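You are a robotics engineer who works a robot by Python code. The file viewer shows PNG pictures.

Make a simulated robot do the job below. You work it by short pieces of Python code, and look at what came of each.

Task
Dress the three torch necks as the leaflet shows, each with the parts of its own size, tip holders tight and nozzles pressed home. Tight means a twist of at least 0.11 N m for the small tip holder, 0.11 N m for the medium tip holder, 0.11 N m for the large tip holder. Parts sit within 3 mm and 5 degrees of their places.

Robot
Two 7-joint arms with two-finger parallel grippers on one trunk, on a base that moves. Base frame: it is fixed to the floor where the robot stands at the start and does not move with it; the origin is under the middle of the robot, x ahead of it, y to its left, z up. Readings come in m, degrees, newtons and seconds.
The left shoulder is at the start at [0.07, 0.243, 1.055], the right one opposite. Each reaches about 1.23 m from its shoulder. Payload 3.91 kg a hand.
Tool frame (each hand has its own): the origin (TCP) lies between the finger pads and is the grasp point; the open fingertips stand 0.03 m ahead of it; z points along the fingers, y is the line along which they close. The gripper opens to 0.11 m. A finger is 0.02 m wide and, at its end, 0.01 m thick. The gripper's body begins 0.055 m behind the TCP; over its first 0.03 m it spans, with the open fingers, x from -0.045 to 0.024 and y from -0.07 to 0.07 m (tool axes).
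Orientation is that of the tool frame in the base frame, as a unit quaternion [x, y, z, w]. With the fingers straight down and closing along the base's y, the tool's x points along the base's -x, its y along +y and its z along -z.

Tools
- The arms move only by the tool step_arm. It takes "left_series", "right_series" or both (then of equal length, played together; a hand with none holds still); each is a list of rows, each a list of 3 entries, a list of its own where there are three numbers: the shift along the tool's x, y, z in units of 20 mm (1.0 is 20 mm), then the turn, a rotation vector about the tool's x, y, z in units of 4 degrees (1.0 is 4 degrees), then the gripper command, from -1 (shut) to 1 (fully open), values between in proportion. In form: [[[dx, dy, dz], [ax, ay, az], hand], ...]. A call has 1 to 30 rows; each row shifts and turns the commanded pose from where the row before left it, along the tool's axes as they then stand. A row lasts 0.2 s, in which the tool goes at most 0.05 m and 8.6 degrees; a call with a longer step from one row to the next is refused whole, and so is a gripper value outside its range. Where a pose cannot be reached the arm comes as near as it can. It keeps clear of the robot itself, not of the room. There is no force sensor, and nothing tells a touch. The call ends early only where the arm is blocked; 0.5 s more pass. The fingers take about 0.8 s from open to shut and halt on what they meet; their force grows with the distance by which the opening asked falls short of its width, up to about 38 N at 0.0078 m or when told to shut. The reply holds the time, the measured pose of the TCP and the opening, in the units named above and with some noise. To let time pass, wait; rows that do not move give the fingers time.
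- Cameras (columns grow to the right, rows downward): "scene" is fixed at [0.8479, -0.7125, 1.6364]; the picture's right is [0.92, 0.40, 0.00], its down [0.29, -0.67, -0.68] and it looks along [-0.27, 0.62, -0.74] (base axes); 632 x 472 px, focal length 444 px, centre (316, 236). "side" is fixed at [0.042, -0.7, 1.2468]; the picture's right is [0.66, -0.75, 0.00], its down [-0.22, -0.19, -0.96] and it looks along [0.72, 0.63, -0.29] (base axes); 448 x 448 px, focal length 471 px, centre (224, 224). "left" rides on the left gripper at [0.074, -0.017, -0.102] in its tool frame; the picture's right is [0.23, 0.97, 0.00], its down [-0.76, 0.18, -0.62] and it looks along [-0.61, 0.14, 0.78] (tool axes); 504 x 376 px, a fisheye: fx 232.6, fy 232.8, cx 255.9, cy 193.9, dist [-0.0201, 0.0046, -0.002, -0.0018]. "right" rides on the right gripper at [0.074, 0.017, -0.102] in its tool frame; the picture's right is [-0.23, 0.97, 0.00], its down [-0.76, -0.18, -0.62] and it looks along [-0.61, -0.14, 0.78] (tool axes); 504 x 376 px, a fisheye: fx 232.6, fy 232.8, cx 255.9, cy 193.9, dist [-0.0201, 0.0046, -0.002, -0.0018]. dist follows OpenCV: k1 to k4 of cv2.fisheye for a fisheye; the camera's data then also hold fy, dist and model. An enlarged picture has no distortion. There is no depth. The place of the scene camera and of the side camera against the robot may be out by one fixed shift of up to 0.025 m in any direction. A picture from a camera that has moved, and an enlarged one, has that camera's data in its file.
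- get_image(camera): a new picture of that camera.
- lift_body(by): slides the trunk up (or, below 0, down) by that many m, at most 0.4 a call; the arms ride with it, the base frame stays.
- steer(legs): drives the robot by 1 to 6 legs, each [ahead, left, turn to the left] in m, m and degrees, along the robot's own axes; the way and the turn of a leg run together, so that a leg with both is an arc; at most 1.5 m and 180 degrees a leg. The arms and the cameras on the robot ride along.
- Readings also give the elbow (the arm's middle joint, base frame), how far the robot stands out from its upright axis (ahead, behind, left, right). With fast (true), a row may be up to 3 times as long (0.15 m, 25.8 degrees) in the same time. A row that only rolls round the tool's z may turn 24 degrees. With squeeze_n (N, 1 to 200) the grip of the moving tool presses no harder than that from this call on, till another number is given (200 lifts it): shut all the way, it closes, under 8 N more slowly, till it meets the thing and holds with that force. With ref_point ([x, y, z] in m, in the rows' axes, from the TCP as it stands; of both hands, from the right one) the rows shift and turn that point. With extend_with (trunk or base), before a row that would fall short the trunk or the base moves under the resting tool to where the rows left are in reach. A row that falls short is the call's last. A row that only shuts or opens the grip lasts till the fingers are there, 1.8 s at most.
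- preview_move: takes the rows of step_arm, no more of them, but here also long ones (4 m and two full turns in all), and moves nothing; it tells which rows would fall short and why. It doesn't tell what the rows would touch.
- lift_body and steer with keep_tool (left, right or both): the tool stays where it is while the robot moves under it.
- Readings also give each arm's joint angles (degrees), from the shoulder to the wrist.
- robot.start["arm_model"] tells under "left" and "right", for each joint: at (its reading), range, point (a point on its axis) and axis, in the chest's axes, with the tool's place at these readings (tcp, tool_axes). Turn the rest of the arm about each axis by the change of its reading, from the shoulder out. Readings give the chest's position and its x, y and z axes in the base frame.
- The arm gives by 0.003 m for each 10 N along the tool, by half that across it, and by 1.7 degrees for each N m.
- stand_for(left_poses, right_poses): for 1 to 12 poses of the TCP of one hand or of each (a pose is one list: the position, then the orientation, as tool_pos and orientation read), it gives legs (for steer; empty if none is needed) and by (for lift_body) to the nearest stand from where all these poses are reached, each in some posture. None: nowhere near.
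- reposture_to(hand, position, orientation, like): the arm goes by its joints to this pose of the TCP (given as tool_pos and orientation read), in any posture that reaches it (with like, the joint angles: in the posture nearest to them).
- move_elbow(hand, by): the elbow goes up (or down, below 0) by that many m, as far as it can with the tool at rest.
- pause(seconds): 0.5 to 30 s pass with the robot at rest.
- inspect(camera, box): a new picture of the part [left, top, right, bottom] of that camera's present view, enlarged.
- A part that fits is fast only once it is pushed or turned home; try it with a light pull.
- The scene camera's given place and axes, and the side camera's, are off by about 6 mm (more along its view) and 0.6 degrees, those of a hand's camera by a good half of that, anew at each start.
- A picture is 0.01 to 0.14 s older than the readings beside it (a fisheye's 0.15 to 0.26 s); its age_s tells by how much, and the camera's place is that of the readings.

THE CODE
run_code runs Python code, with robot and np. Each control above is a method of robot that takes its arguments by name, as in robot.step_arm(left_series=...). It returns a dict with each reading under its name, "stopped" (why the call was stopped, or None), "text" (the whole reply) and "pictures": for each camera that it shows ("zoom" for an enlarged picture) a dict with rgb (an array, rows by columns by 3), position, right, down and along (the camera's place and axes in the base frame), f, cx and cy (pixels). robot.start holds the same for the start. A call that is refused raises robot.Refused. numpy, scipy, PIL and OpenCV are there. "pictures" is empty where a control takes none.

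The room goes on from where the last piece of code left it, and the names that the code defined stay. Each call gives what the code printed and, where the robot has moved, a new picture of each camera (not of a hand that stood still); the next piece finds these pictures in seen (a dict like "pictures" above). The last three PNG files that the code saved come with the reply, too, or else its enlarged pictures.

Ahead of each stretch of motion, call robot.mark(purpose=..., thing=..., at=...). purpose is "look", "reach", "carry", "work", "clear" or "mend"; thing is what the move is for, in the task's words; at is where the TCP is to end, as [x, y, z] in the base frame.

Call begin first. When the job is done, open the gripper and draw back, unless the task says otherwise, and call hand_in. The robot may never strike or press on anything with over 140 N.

Request:
begin()

```text
The code runs in /workdir/runs/start0.
clock: 0.0
left_tool_pos: [0.6405, 0.038, 1.1627]
left_orientation: [0.0, 1.0, 0.001, -0.001]
left_gripper_width: 0.1099
left_joint angles: [97.5, 29.6, -64.3, 108.6, -73.5, 115.2, -95.9]
left_elbow: [0.5521, 0.4824, 1.132]
right_tool_pos: [0.548, -0.4396, 1.2404]
right_orientation: [0.0, 1.0, 0.0, 0.0]
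right_gripper_width: 0.1099
right_joint angles: [1.8, 127.0, 20.1, 113.5, 132.1, -91.9, 30.6]
right_elbow: [0.0907, -0.6664, 1.3911]
trunk travel left (down, up): [-0.5, 0.44]
robot x, y, heading: [0.0003, 0.0004, -0.0]
stands out: [0.69, 0.27, 0.569, 0.77]
chest position: [0.0088, -0.0025, 1.0537]
chest axes: [[1.0, 0.0, -0.0076], [0.0, 1.0, 0.0023], [0.0076, -0.0023, 1.0]]
at 0 s; pictures: scene, right, left, side
```

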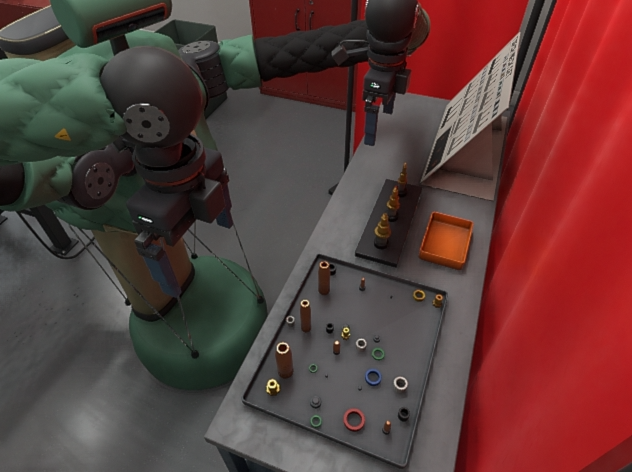

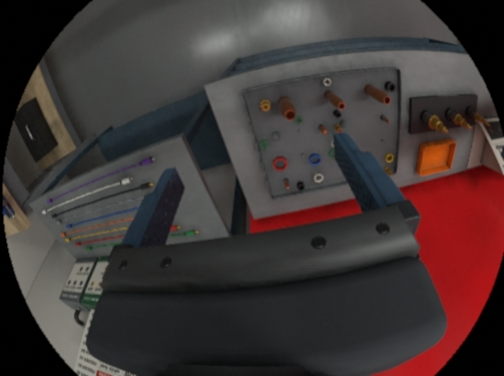

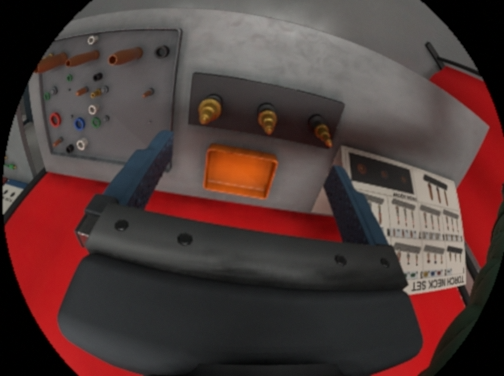

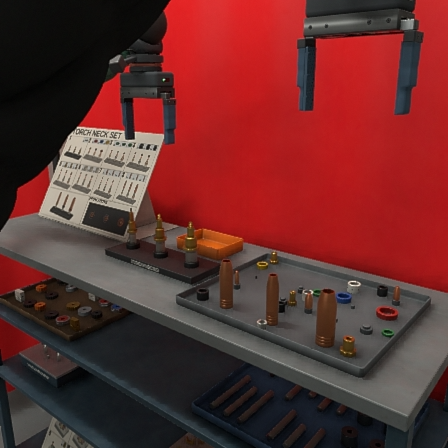

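```python
from PIL import Image
import cv2, json
def sv(p,name,scale=1):
    im=Image.fromarray(p['rgb'] if isinstance(p,dict) else p)
    if scale!=1: im=im.resize((int(im.width*scale),int(im.height*scale)),Image.LANCZOS)
    im.save(name)
r=robot.inspect(camera='side',box=[35,115,175,255])
print(r['text']); print({k:(v if k!='rgb' else v.shape) for k,v in r['pictures']['zoom'].items()})
sv(r['pictures']['zoom'],'a.png')
r=robot.inspect(camera='left',box=[330,130,480,310])
print({k:(v if k!='rgb' else v.shape) for k,v in r['pictures']['zoom'].items()})
sv(r['pictures']['zoom'],'b.png')
r=robot.inspect(camera='scene',box=[230,240,460,470])
sv(r['pictures']['zoom'],'c.png')
print(robot.start.keys())
print(robot.start['arm_model'])
```

```text
3.20 times; it has an f, cx and cy of its own
{'position': array([ 0.042 , -0.7   ,  1.2468]), 'right': array([ 0.6569, -0.754 ,  0.    ]), 'down': array([-0.2174, -0.1894, -0.9575]), 'along': array([ 0.722 ,  0.629 , -0.2883]), 'f': 1507.5, 'cx': 604.8, 'cy': 348.8, 'age_s': 0.088, 'rgb': (448, 448, 3)}
{'position': array([0.5668, 0.0188, 1.2646]), 'right': array([-0.2271,  0.9739,  0.001 ]), 'down': array([0.762 , 0.1771, 0.6228]), 'along': array([ 0.6064,  0.1422, -0.7824]), 'f': 341.9, 'cx': -113.7, 'cy': 168.8, 'age_s': 0.224, 'rgb': (504, 504, 3)}
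dict_keys(['stopped', 'text', 'clock', 'left_tool_pos', 'left_orientation', 'left_gripper_width', 'left_joint angles', 'left_elbow', 'right_tool_pos', 'right_orientation', 'right_gripper_width', 'right_joint angles', 'right_elbow', 'trunk travel left (down, up)', 'robot x, y, heading', 'stands out', 'chest position', 'chest axes', 'pictures', 'arm_model'])
{'left': {'at': [97.53, 29.64, -64.27, 108.57, -73.46, 115.18, -95.89], 'range': [[-66.0, 170.0], [-23.0, 147.0], [-147.0, 147.0], [2.0, 144.0], [-164.0, 164.0], [-115.0, 115.0], [-172.0, 172.0]], 'point': [[0.062, 0.1583, 0.0008], [0.062, 0.2449, 0.0006], [0.2017, 0.3252, 0.02], [0.5417, 0.4835, 0.0835], [0.5904, 0.3481, 0.1622], [0.62, 0.043, 0.308], [0.6207, 0.0428, 0.253]], 'axis': [[0.0, -1.0, 0.0023], [-0.1385, 0.0022, 0.9904], [-0.8608, -0.4948, -0.1193], [0.3374, -0.3793, -0.8616], [-0.0871, 0.8987, -0.4297], [0.9946, 0.103, 0.0138], [-0.0142, 0.0033, 0.9999]], 'slides': [False, False, False, False, False, False, False], 'tcp': [0.6227, 0.0424, 0.1181], 'tool_axes': [[-0.9999, -0.0004, -0.0142], [-0.0004, 1.0, -0.0033], [0.0142, -0.0033, -0.9999]]}, 'right': {'at': [1.82, 127.03, 20.13, 113.53, 132.11, -91.92, 30.61], 'range': [[-66.0, 170.0], [-23.0, 147.0], [-147.0, 147.0], [2.0, 144.0], [-164.0, 164.0], [-115.0, 115.0], [-172.0, 172.0]], 'point': [[0.062, -0.1535, 0.0016], [0.062, -0.2401, 0.0017], [0.0582, -0.3694, 0.0997], [0.0836, -0.6634, 0.3397], [0.2339, -0.6061, 0.3719], [0.5257, -0.4333, 0.3869], [0.5265, -0.4335, 0.3319]], 'axis': [[0.0, -1.0, 0.0023], [-0.9992, -0.0001, -0.0393], [-0.0237, -0.7969, 0.6036], [-0.3734, 0.5672, 0.7341], [0.8597, 0.5089, 0.0441], [0.509, -0.8607, 0.0105], [0.0144, -0.0037, -0.9999]], 'slides': [False, False, False, False, False, False, False], 'tcp': [0.5285, -0.434, 0.1969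], 'tool_axes': [[-0.9999, 0.0002, -0.0144], [0.0002, 1.0, -0.0037], [0.0144, -0.0037, -0.9999]]}}
at 0 s; pictures: a.png, b.png, c.png
```

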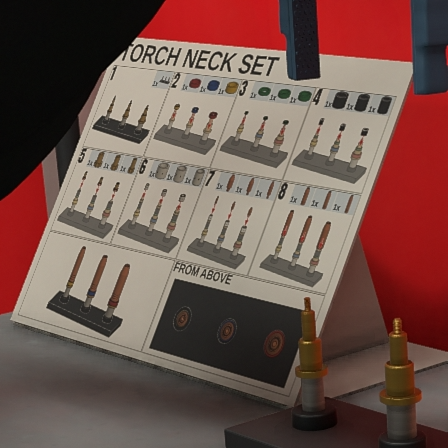

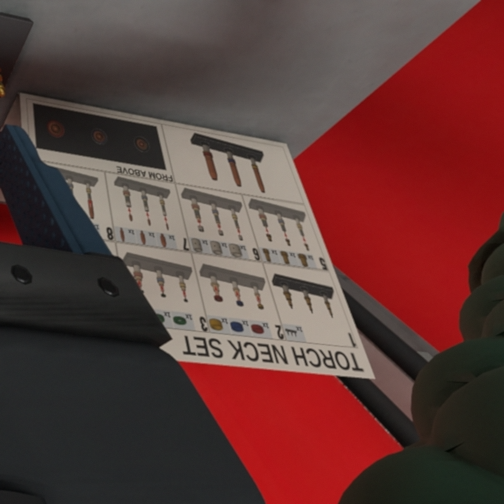

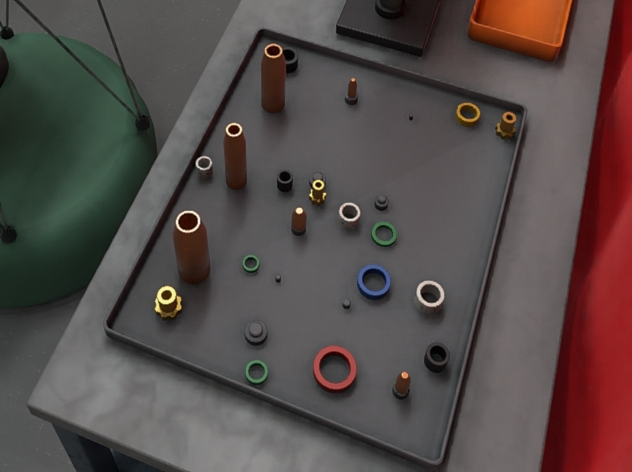

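```python
def zoom(cam,box,name=None,scale=2):
    r=robot.inspect(camera=cam,box=box)
    p=r['pictures']['zoom']
    if name: sv(p,name,scale)
    return p
zoom('side',[55,125,115,185],'a.png')
zoom('side',[105,130,165,190],'b.png')
zoom('side',[38,160,113,235],'c.png')
```

```text
at 0 s; pictures: a.png, b.png, c.png
```

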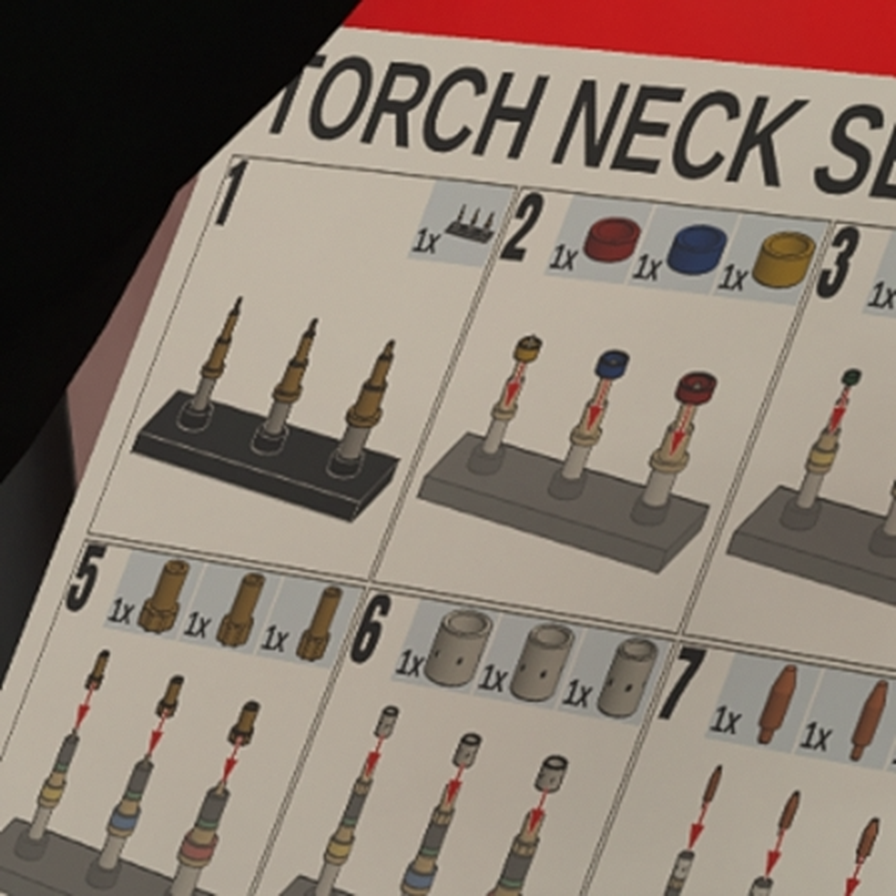

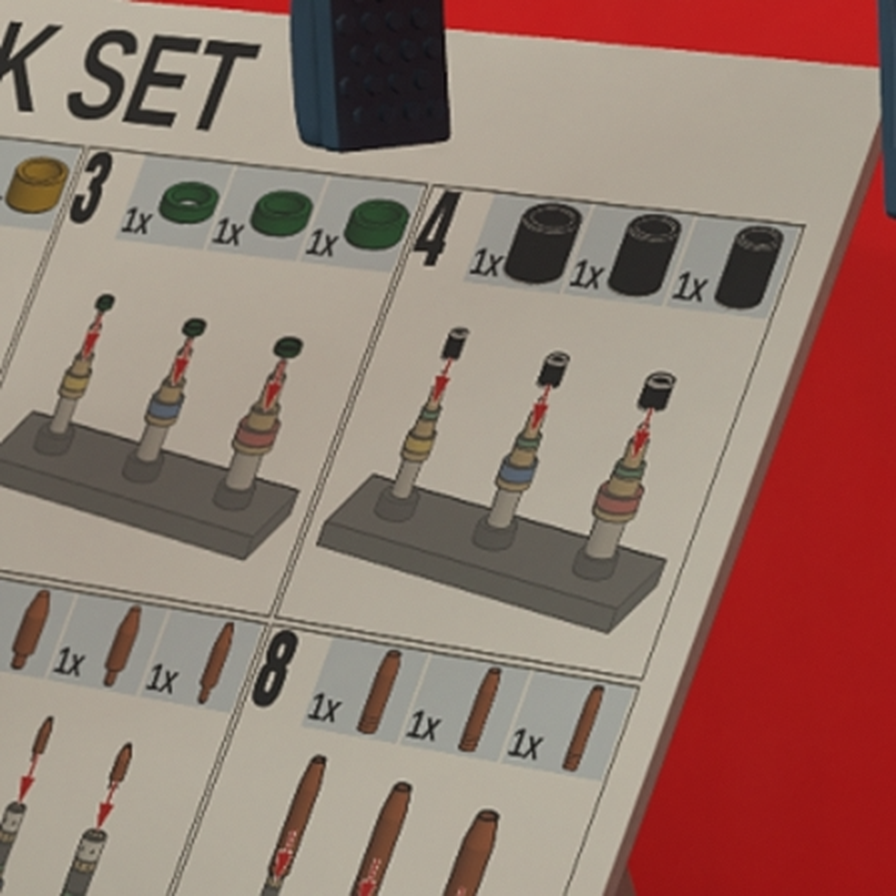

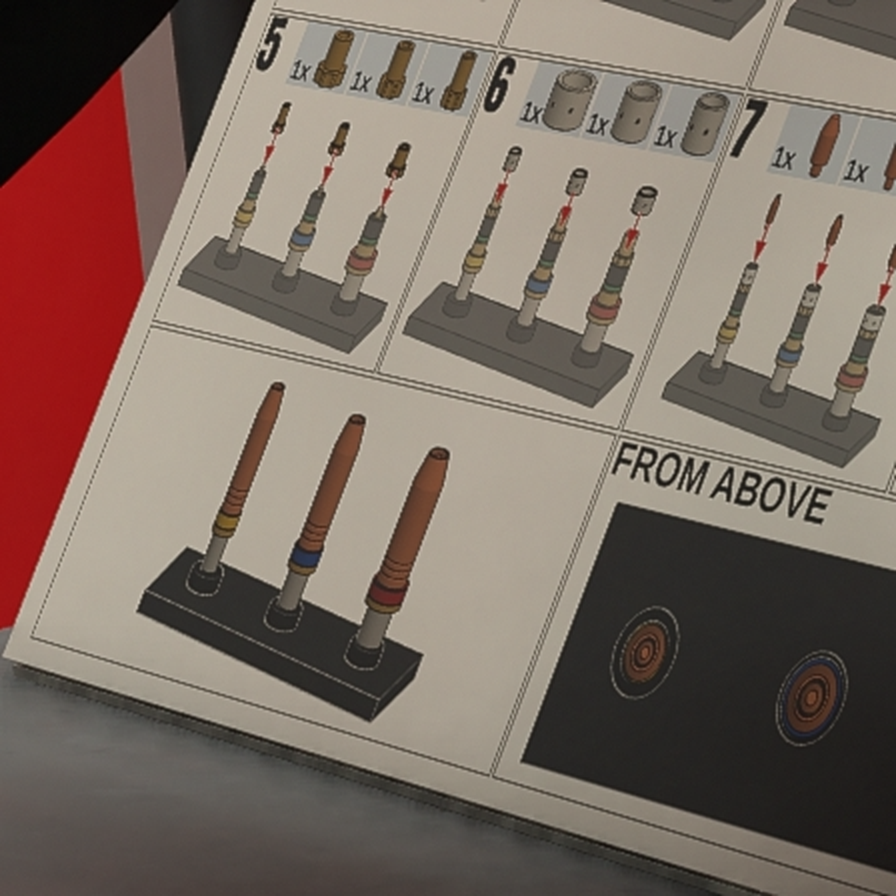

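```python
zoom('side',[85,172,155,242],'a.png')
zoom('side',[115,195,215,295],'b.png')
zoom('scene',[350,155,450,265],'c.png',1.5)
```

```text
at 0 s; pictures: a.png, b.png, c.png
```

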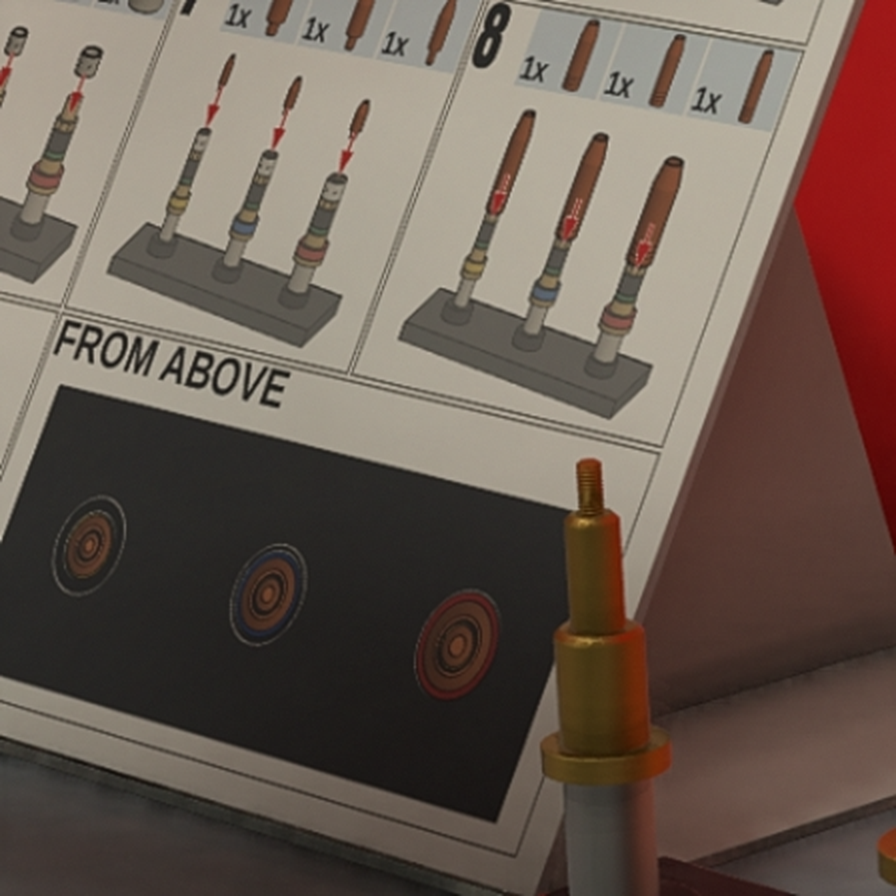

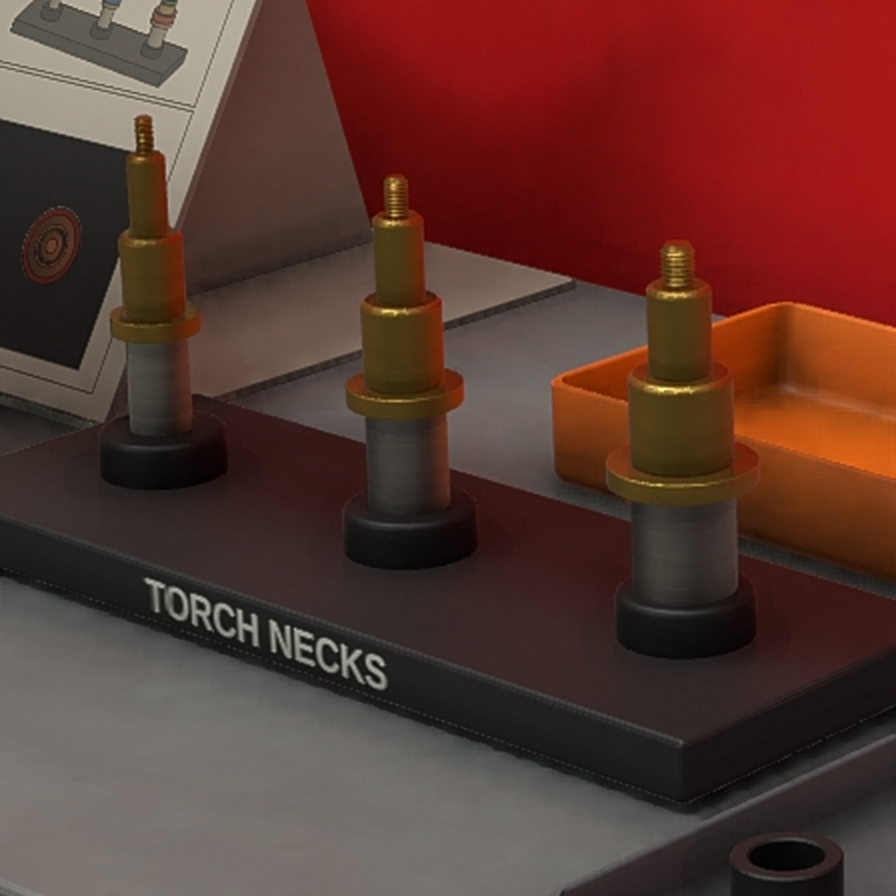

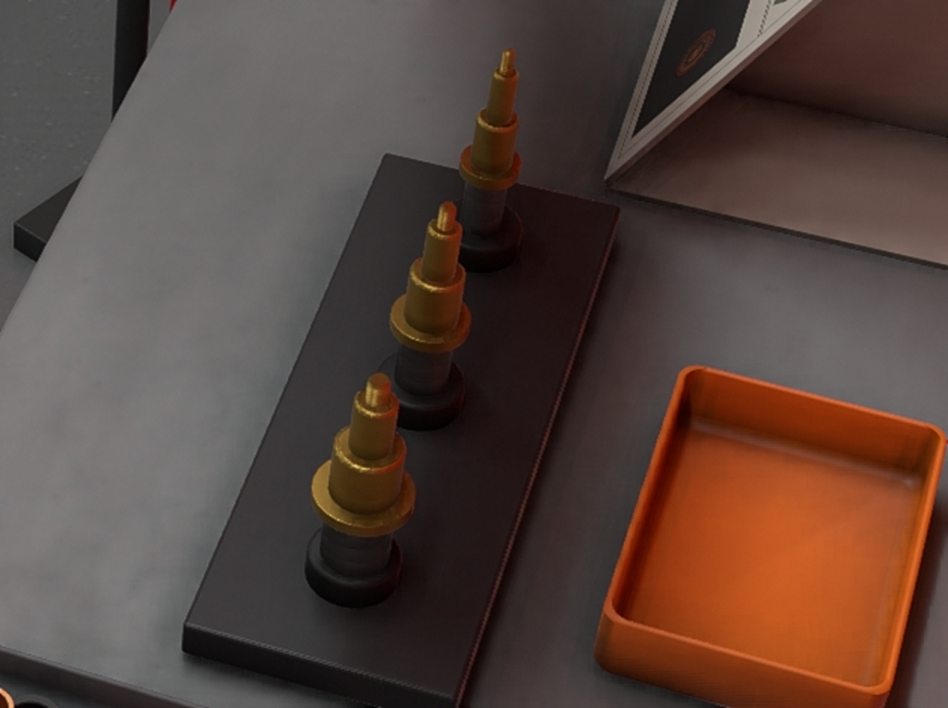

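```python
zoom('side',[185,240,285,340],'a.png')
zoom('side',[255,255,345,345],'b.png')
zoom('side',[315,270,415,370],'c.png')
```

```text
at 0 s; pictures: a.png, b.png, c.png
```

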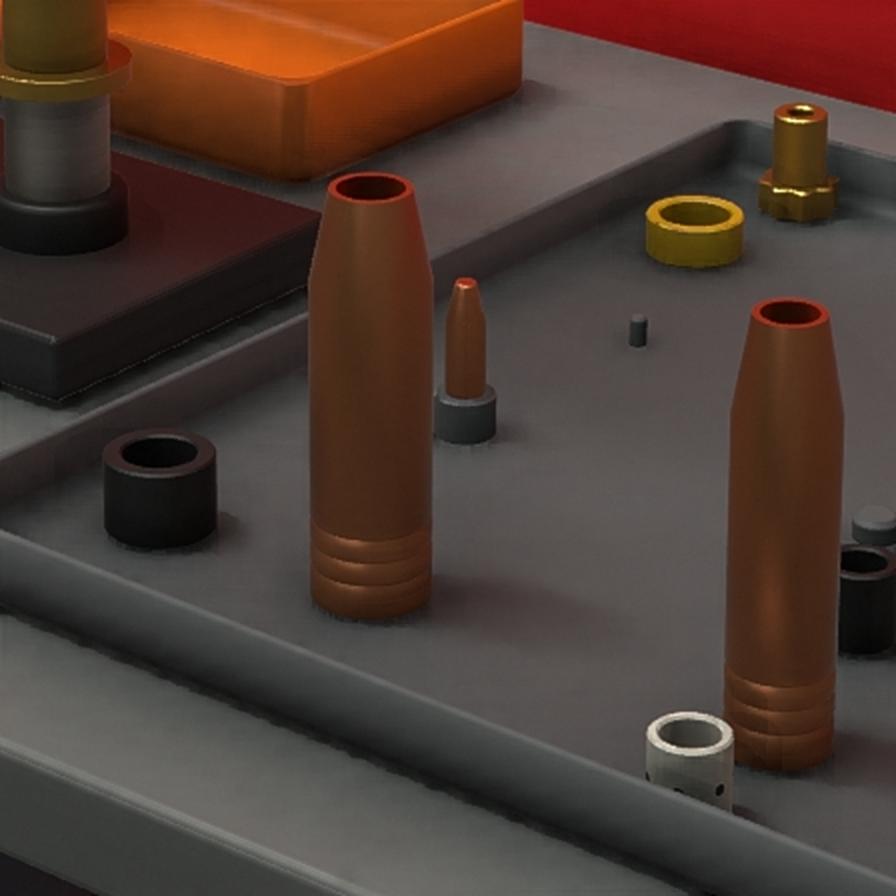

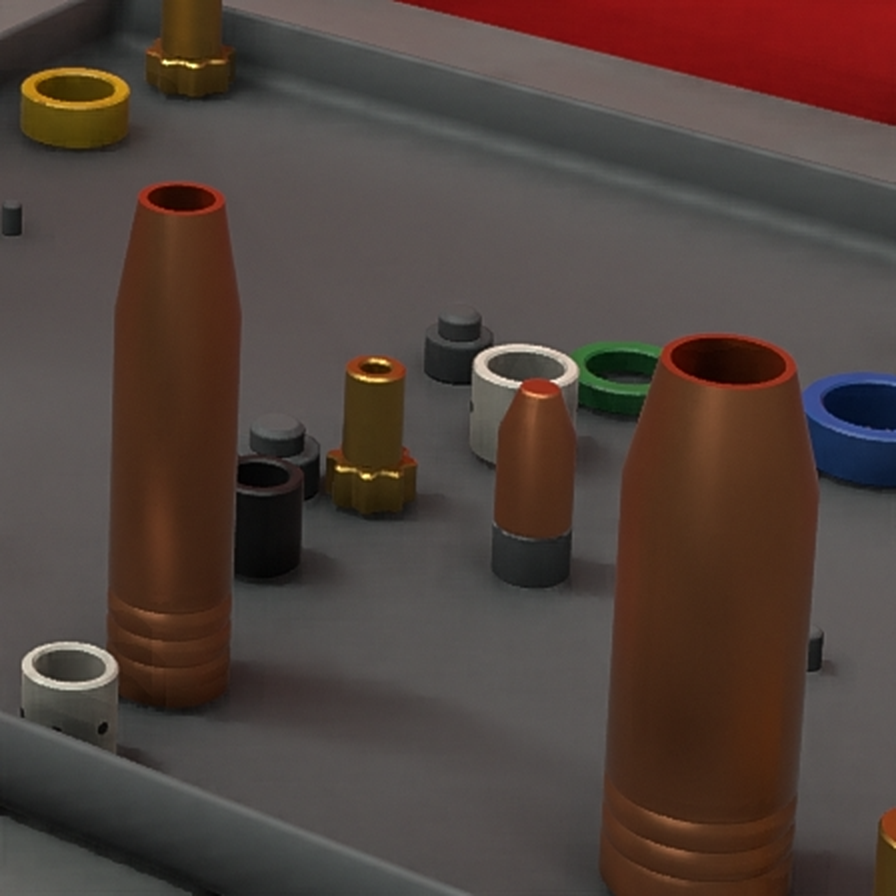

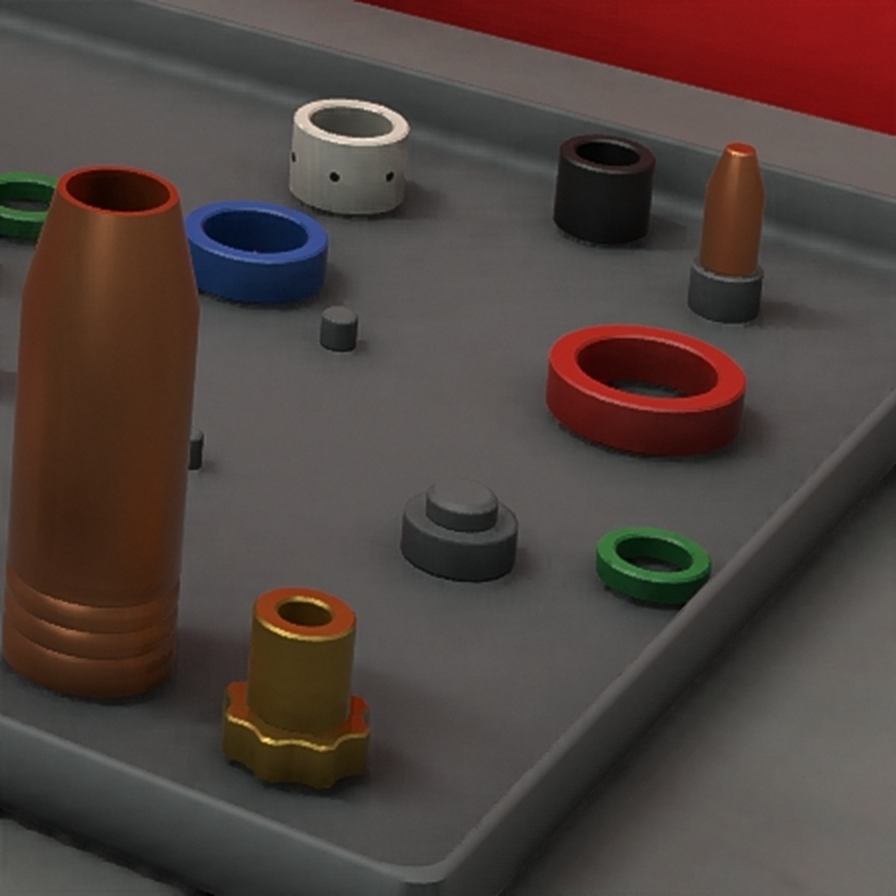

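```python
import time
p=zoom('scene',[280,245,385,324],'a.png',1.5); print({k:(v if k!='rgb' else v.shape) for k,v in p.items()})
p=zoom('scene',[345,275,450,354],'b.png',1.5)
p=zoom('scene',[255,325,360,404],'c.png',1.5)
for k,v in robot.start['pictures'].items(): print(k,{a:(b if a!='rgb' else b.shape) for a,b in v.items()})
```

```text
{'position': array([ 0.8479, -0.7125,  1.6364]), 'right': array([0.9174, 0.3981, 0.    ]), 'down': array([ 0.2928, -0.6748, -0.6774]), 'along': array([-0.2696,  0.6214, -0.7356]), 'f': 2653.5, 'cx': 217.4, 'cy': -53.8, 'age_s': 0.106, 'rgb': (472, 632, 3)}
scene {'position': array([ 0.8479, -0.7125,  1.6364]), 'right': array([0.9174, 0.3981, 0.    ]), 'down': array([ 0.2928, -0.6748, -0.6774]), 'along': array([-0.2696,  0.6214, -0.7356]), 'f': 444.1, 'cx': 316.0, 'cy': 236.0, 'age_s': 0.106, 'rgb': (472, 632, 3)}
right {'position': array([ 0.4737, -0.4229,  1.3426]), 'right': array([2.289e-01, 9.734e-01, 6.000e-04]), 'down': array([ 0.7623, -0.1796,  0.6217]), 'along': array([ 0.6053, -0.1419, -0.7832]), 'f': 232.6, 'cx': 255.9, 'cy': 193.9, 'fy': 232.8, 'dist': array([-0.0201,  0.0046, -0.002 , -0.0018]), 'model': 'fisheye', 'age_s': 0.21, 'rgb': (376, 504, 3)}
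left {'position': array([0.5668, 0.0188, 1.2646]), 'right': array([-0.2271,  0.9739,  0.001 ]), 'down': array([0.762 , 0.1771, 0.6228]), 'along': array([ 0.6064,  0.1422, -0.7824]), 'f': 232.6, 'cx': 255.9, 'cy': 193.9, 'fy': 232.8, 'dist': array([-0.0201,  0.0046, -0.002 , -0.0018]), 'model': 'fisheye', 'age_s': 0.224, 'rgb': (376, 504, 3)}
side {'position': array([ 0.042 , -0.7   ,  1.2468]), 'right': array([ 0.6569, -0.754 ,  0.    ]), 'down': array([-0.2174, -0.1894, -0.9575]), 'along': array([ 0.722 ,  0.629 , -0.2883]), 'f': 471.1, 'cx': 224.0, 'cy': 224.0, 'age_s': 0.088, 'rgb': (448, 448, 3)}
at 0 s; pictures: a.png, b.png, c.png
```

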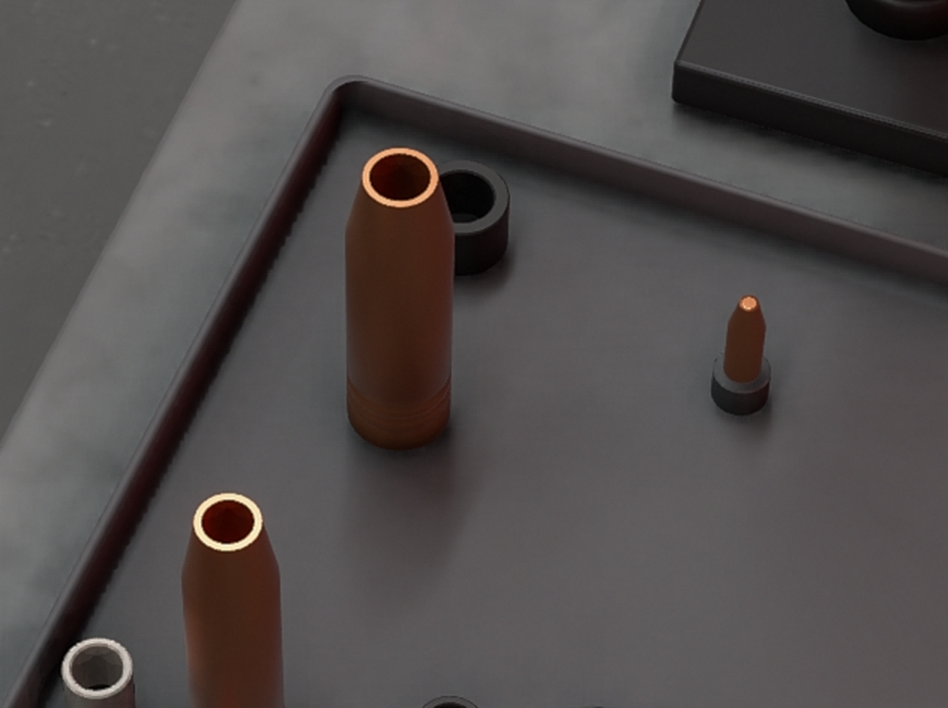

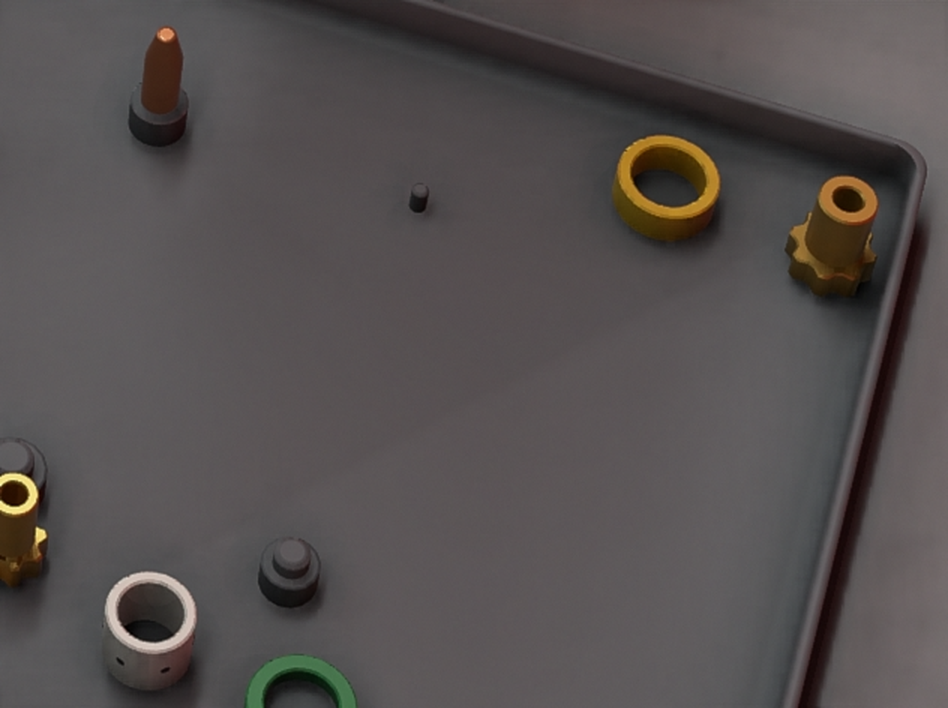

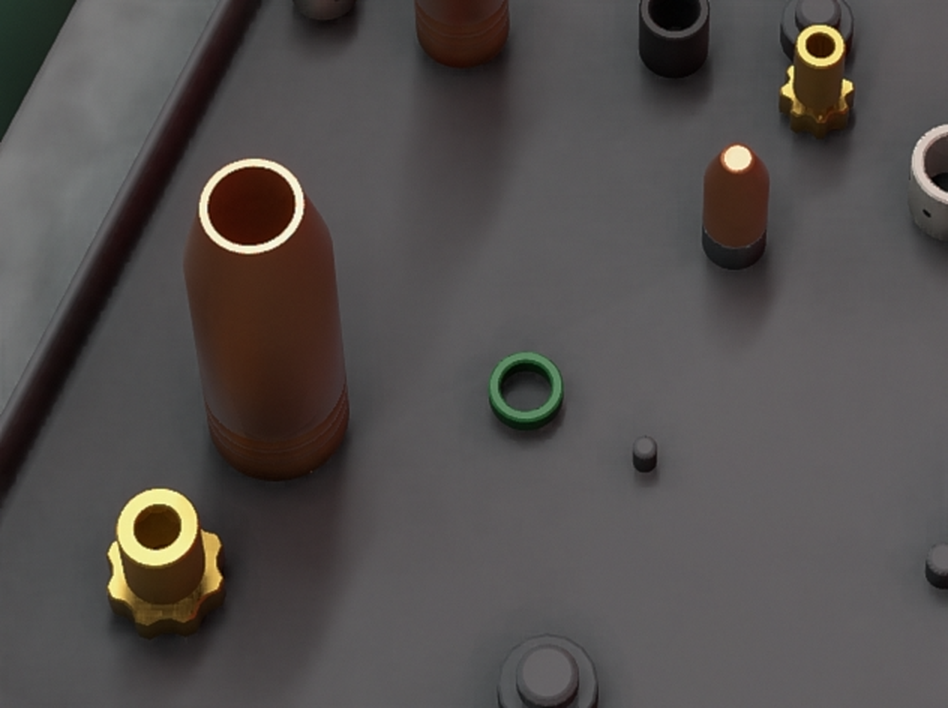

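```python
lib=r'''
import numpy as np, cv2, pickle
from PIL import Image, ImageDraw
from scipy.spatial.transform import Rotation as Rot
from scipy.optimize import least_squares
from scipy import ndimage as ndi
np.set_printoptions(precision=4,suppress=True,linewidth=160)
def camR(p):
    R=np.array([p['right'],p['down'],p['along']],float).T
    U,S,Vt=np.linalg.svd(R); return U@Vt
def proj(p,X,R=None,C=None):
    X=np.asarray(X,float)
    if R is None: R=camR(p)
    if C is None: C=np.asarray(p['position'])
    c=(X-C)@R
    x=c[...,0]/c[...,2]; y=c[...,1]/c[...,2]
    if p.get('model')=='fisheye':
        rr=np.hypot(c[...,0],c[...,1])+1e-12; th=np.arctan2(rr,c[...,2]); k=p['dist']
        td=th*(1+k[0]*th**2+k[1]*th**4+k[2]*th**6+k[3]*th**8)
        return np.stack([p['f']*td*c[...,0]/rr+p['cx'],p['fy']*td*c[...,1]/rr+p['cy']],-1)
    return np.stack([p['f']*x+p['cx'],p.get('fy',p['f'])*y+p['cy']],-1)
def ray(p,uv,R=None):
    if R is None: R=camR(p)
    uv=np.asarray(uv,float)
    x=(uv[...,0]-p['cx'])/p['f']; y=(uv[...,1]-p['cy'])/p.get('fy',p['f'])
    if p.get('model')=='fisheye':
        td=np.hypot(x,y)+1e-12; th=td.copy(); k=p['dist']
        for i in range(20): th=td/(1+k[0]*th**2+k[1]*th**4+k[2]*th**6+k[3]*th**8)
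        d=np.stack([np.sin(th)*x/td,np.sin(th)*y/td,np.cos(th)],-1)
    else: d=np.stack([x,y,np.ones_like(x)],-1)
    d=d@R.T
    return d/np.linalg.norm(d,axis=-1,keepdims=True)
def tri(rays):
    A=np.zeros((3,3)); b=np.zeros(3)
    for C,d in rays:
        M=np.eye(3)-np.outer(d,d); A+=M; b+=M@C
    X=np.linalg.solve(A,b)
    return X,[np.linalg.norm((np.eye(3)-np.outer(d,d))@(X-C)) for C,d in rays]
'''
open('lib0.py','w').write(lib); exec(lib)
P0=robot.start['pictures']
# rough top-centre pixel coordinates (scene zoom of box 230,240,460,470 ; side zooms)
zs=robot.inspect(camera='scene',box=[230,240,460,470])['pictures']['zoom']
def sd(box,u,v): 
    w=box[2]-box[0]; return (box[0]+u/896*w, box[1]+v/896*w)
A=[185,240,285,340];B=[255,255,345,345];Cc=[315,270,415,370];N=[115,195,215,295]
obs={'nozM':((273,50),sd(A,371,187)),'nozS':((233.5,130),sd(A,790,313)),'nozL':((188,221),sd(Cc,118,190)),
'slvL':((288,55),sd(A,160,453)),'tipS':((353,80),sd(A,466,283)),'ringS':((468,111),sd(A,695,213)),'hldM':((509,117),sd(A,801,112)),
'difS':((204,162),sd(A,689,733)),'slvS':((284.5,177),sd(B,262,472)),'hldS':((318,185),sd(B,375,368)),'tipL':((299,211),sd(B,538,388)),
'difM':((350,210),sd(B,525,367)),'grnL':((384,232),sd(B,620,366)),'ringM':((374,279),sd(Cc,257,231)),'difL':((430,292),sd(Cc,351,123)),
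'slvM':((438,353),sd(Cc,607,154)),'tipM':((405,376),sd(Cc,740,150)),'ringL':((335,366),sd(Cc,647,367)),'grnM':((256.5,371),sd(Cc,654,555)),'hldL':((167,295),sd(Cc,305,611))}
rough={}
for k,(a,b) in obs.items():
    X,e=tri([(zs['position'],ray(zs,a)),(P0['side']['position'],ray(P0['side'],b))]); rough[k]=X
    print(k,X,np.round(e[0]*2000,1))
zn=robot.inspect(camera='scene',box=[350,155,450,265])['pictures']['zoom']
for k,a,b in [('neckS',(508,54),(143,119)),('neckM',(448,208),(396,180)),('neckL',(379,382),(677,247))]:
    X,e=tri([(zn['position'],ray(zn,np.array(a)/1.5)),(P0['side']['position'],ray(P0['side'],sd(N,*b)))]); rough[k]=X
    print(k,X,np.round(e[0]*2000,1))
zoom('left',[180,70,350,200],'a.png',2)
zoom('left',[30,20,190,170],'b.png',2)
zoom('right',[240,60,410,200],'c.png',2)
```

```text
nozM [ 0.6379 -0.1878  0.9406] 2.6
nozS [ 0.6409 -0.2879  0.9402] 3.3
nozL [ 0.6441 -0.3875  0.9405] 1.9
slvL [ 0.6335 -0.1329  0.8676] 2.7
tipS [ 0.7125 -0.1512  0.8867] 2.5
ringS [ 0.8307 -0.1256  0.8626] 0.7
hldM [ 0.8706 -0.1287  0.8787] 0.7
difS [ 0.6088 -0.2902  0.868 ] 2.2
slvS [ 0.6876 -0.2748  0.8689] 2.4
hldS [ 0.7219 -0.2756  0.8777] 1.7
tipL [ 0.7171 -0.3128  0.8868] 2.1
difM [ 0.7579 -0.2849  0.869 ] 0.8
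grnL [ 0.7931 -0.2863  0.8568] 0.7
ringM [ 0.7998 -0.3378  0.8624] 0.9
difL [ 0.8492 -0.3336  0.8695] 1.8
slvM [ 0.8703 -0.3825  0.8695] 1.7
tipM [ 0.8503 -0.418   0.8874] 0.5
ringL [ 0.7943 -0.4241  0.8623] 1.3
grnM [ 0.7346 -0.4515  0.8565] 0.2
hldL [ 0.6405 -0.4291  0.8774] 1.5
neckS [0.7038 0.1643 0.963 ] 2.6
neckM [0.7082 0.0704 0.9629] 2.4
neckL [ 0.7122 -0.0241  0.9631] 2.7
at 0 s; pictures: a.png, b.png, c.png
```

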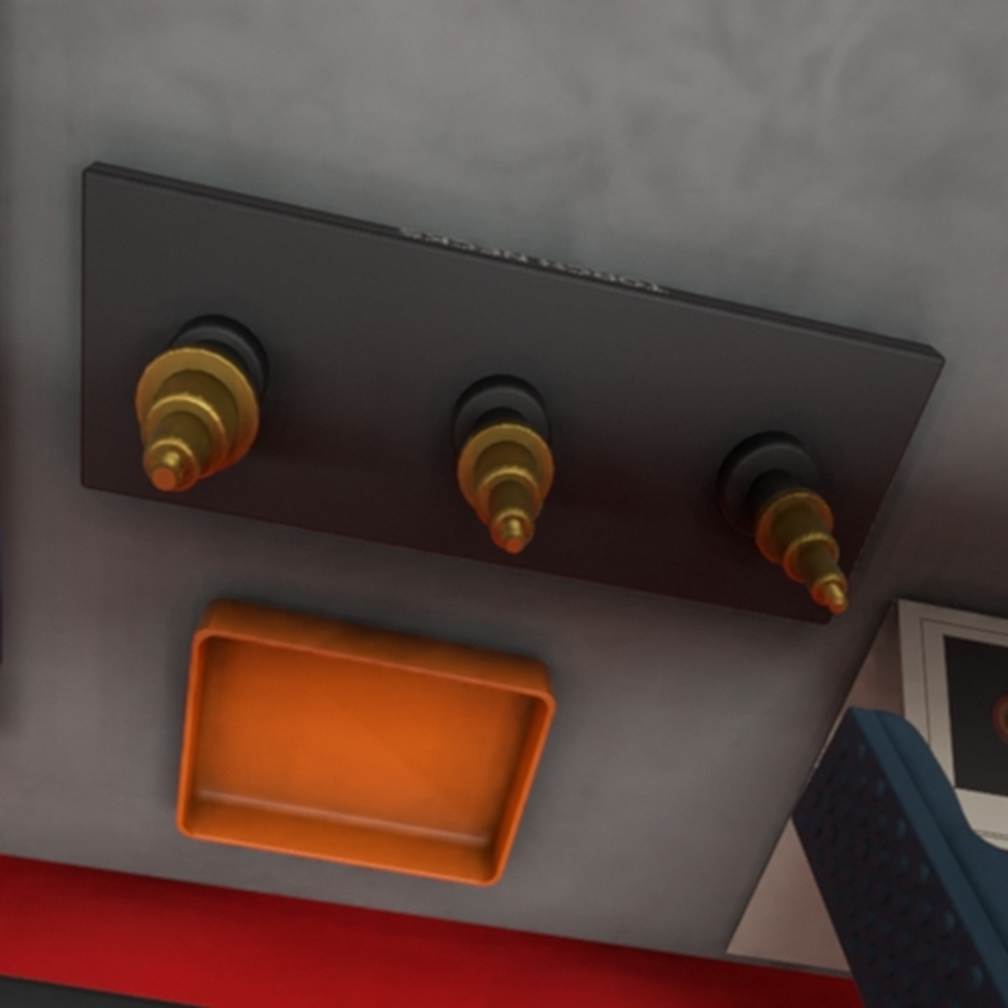

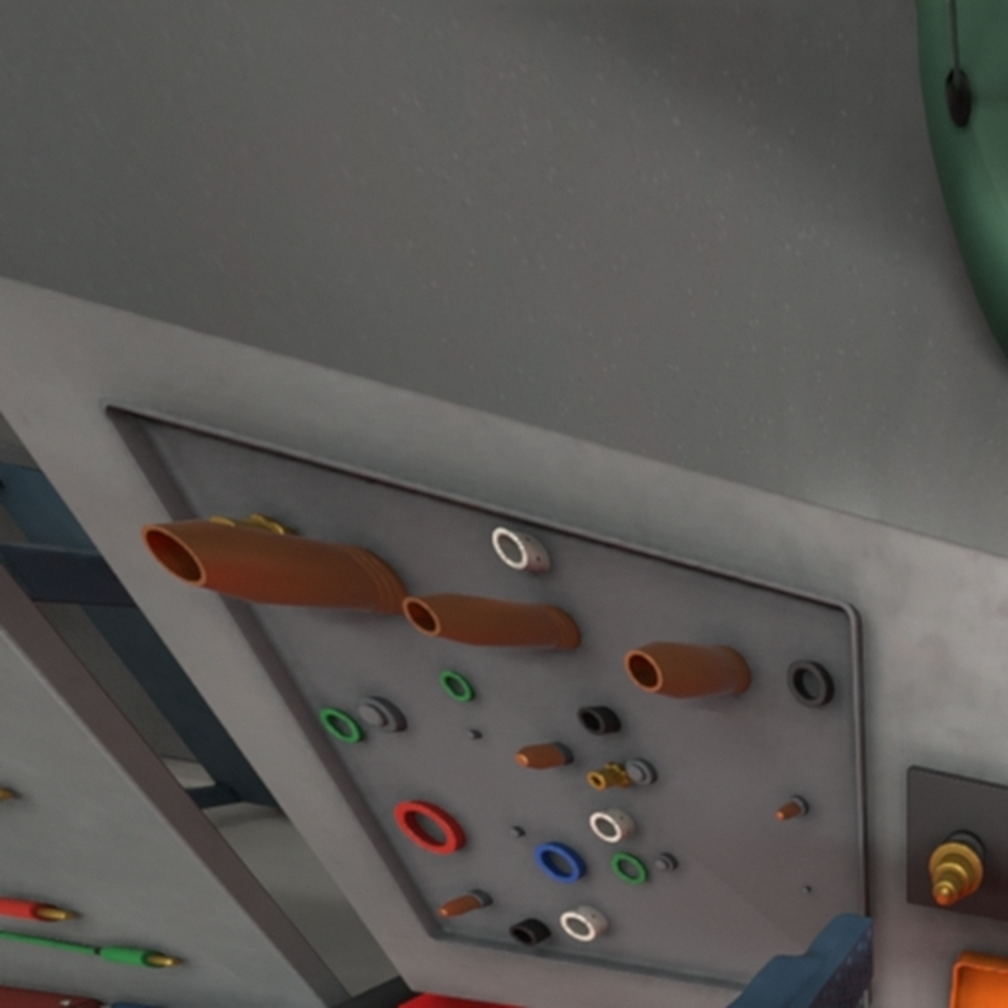

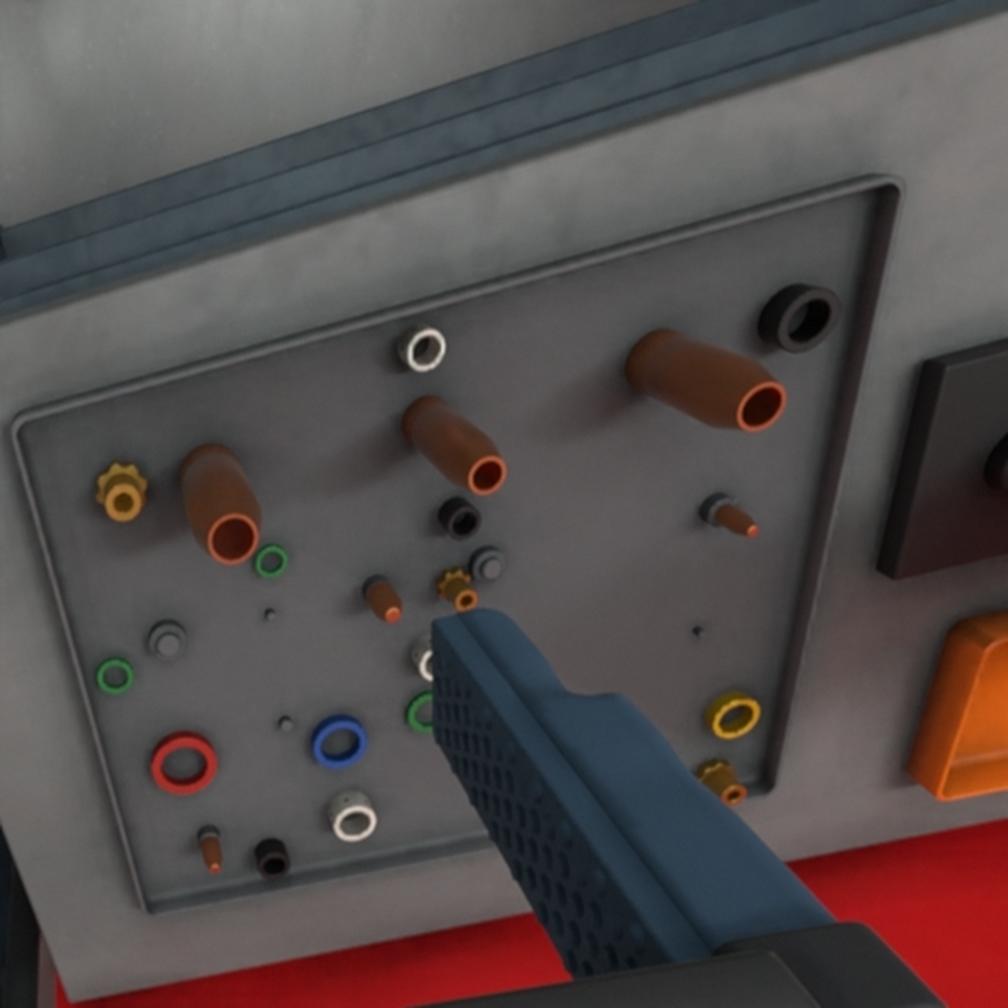

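```python
zla=zoom('left',[180,70,350,200]); zlb=zoom('left',[30,20,190,170]); zr=zoom('right',[240,60,410,200])
O=[]
for k,(a,b) in obs.items():
    O+= [('scene',zs,k,a),('side',P0['side'],k,b)]
O.append(('scene',zs,'grnS',(250.5,262)))
for k,a,b in [('neckS',(508,54),(143,119)),('neckM',(448,208),(396,180)),('neckL',(379,382),(677,247))]:
    O+=[('scene',zn,k,np.array(a)/1.5),('side',P0['side'],k,sd(N,*b))]
for k,a in dict(neckL=(165,477),neckM=(513,544),neckS=(838,605)).items(): O.append(('left',zla,k,np.array(a)/2))
for k,a in dict(nozL=(174,555),nozS=(421,616),nozM=(643,672),difS=(509,548),slvL=(811,683),grnS=(456,685),grnM=(340,725),ringL=(425,826),ringM=(557,862),difM=(606,826),difL=(578,925),grnL=(628,869),hldS=(596,778),tipL=(523,759),tipS=(782,815),tipM=(445,912),slvS=(594,720),slvM=(526,933)).items(): O.append(('left',zlb,k,np.array(a)/2))
for k,a in dict(nozL=(233,539),nozS=(486,475),nozM=(762,405),difS=(425,349),slvL=(810,318),grnS=(271,561),grnM=(114,676),ringL=(184,765),ringM=(341,743),difL=(354,821),hldL=(123,502),hldS=(465,600),tipL=(393,614),tipS=(752,531),tipM=(214,868),slvS=(463,521),slvM=(272,863),ringS=(737,718),hldM=(735,795)).items(): O.append(('right',zr,k,np.array(a)/2))
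rough['grnS']=np.array([0.69,-0.36,0.857])
names=list(rough); cams=['scene','side','left','right']
def unpack(x):
    cp={c:x[6*i:6*i+6] for i,c in enumerate(cams)}; sh=x[24:27]
    return cp,sh,{k:x[27+3*i:30+3*i] for i,k in enumerate(names)}
def res(x):
    cp,sh,X=unpack(x); r=[]
    for c,p,k,uv in O:
        R=Rot.from_rotvec(cp[c][3:]).as_matrix()@camR(p); C=p['position']+cp[c][:3]+(sh if c in('scene','side') else 0)
        e=(proj(p,X[k],R,C)-np.array(uv))/p['f']*np.linalg.norm(X[k]-C)/0.0004
        r+=list(e)
    for c in cams:
        s=1 if c in('scene','side') else 0.55
        r+=list(cp[c][:3]/(0.005*s))+list(cp[c][3:]/np.radians(0.4*s))
    r+=list(sh/0.015)
    return np.array(r)
x0=np.concatenate([np.zeros(27)]+[rough[k] for k in names])
s=least_squares(res,x0,loss='soft_l1'); cp,sh,X=unpack(s.x)
print(sh, np.sqrt(np.mean(s.fun**2)))
for c in cams: print(c,cp[c][:3]*1000,np.degrees(cp[c][3:]))
for k in names: print(k,X[k])
```

```text
[-0.0147 -0.0028 -0.0035] 1.0346748143823197
scene [-2.841  -2.5514  0.9825] [-0.0492  0.6412 -0.6502]
side [ 1.3495  2.1398 -1.3936] [ 0.0012  0.0933 -0.0382]
left [-0.2785 -1.0387 -0.352 ] [-0.0651 -0.2265  0.1094]
right [0.6474 1.154  0.4703] [0.0744 0.0885 0.0889]
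nozM [ 0.619  -0.1921  0.9385]
nozS [ 0.6207 -0.2923  0.9386]
nozL [ 0.6225 -0.3917  0.9391]
slvL [ 0.6135 -0.1368  0.8648]
tipS [ 0.6934 -0.1555  0.8836]
ringS [ 0.8112 -0.1312  0.8594]
hldM [ 0.8512 -0.1338  0.875 ]
difS [ 0.588  -0.2955  0.8678]
slvS [ 0.6665 -0.2788  0.8653]
hldS [ 0.7007 -0.2809  0.8761]
tipL [ 0.696  -0.3173  0.8848]
difM [ 0.7363 -0.2908  0.8674]
grnL [ 0.772  -0.2928  0.8559]
ringM [ 0.7775 -0.3429  0.8604]
difL [ 0.8272 -0.3394  0.8673]
slvM [ 0.8476 -0.3877  0.8655]
tipM [ 0.8282 -0.4229  0.8848]
ringL [ 0.7706 -0.4294  0.8612]
grnM [ 0.7116 -0.4563  0.8559]
hldL [ 0.6178 -0.4333  0.8771]
neckS [0.6887 0.162  0.9586]
neckM [0.6921 0.0668 0.959 ]
neckL [ 0.695  -0.0281  0.9595]
grnS [ 0.6686 -0.368   0.8554]
at 0 s; pictures: 022_zoom.png, 023_zoom.png, 024_zoom.png
```

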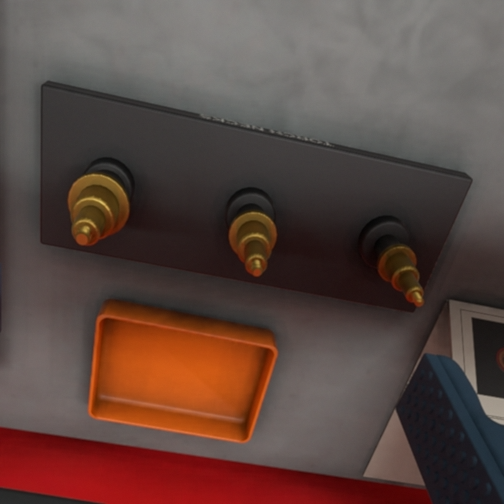

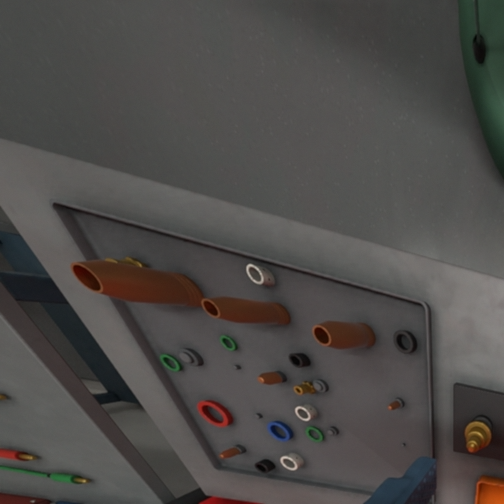

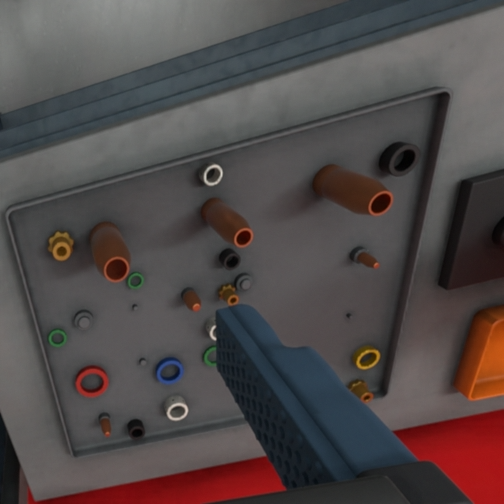

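```python
for i in range(4):
    r=robot.get_image(camera='right')
    print({k:r[k] for k in r if k not in('pictures','text')} if i==0 else '', r['pictures']['right']['position'], r['pictures']['right']['right'], r['pictures']['right']['along'])
print(r['text'])
zoom('side',[280,10,440,130],'a.png',2)
zoom('side',[105,65,190,150],'b.png',2)
zoom('scene',[120,190,250,310],'c.png',1.5)
```

```text
{'stopped': None, 'taken': ''} [ 0.4737 -0.4229  1.3426] [0.2289 0.9734 0.0006] [ 0.6053 -0.1419 -0.7832]
 [ 0.4737 -0.4229  1.3426] [0.2289 0.9734 0.0006] [ 0.6053 -0.1419 -0.7832]
 [ 0.4737 -0.4229  1.3426] [0.2289 0.9734 0.0006] [ 0.6053 -0.1419 -0.7832]
 [ 0.4737 -0.4229  1.3426] [0.2289 0.9734 0.0006] [ 0.6053 -0.1419 -0.7832]
taken
at 0 s; pictures: a.png, b.png, c.png
```

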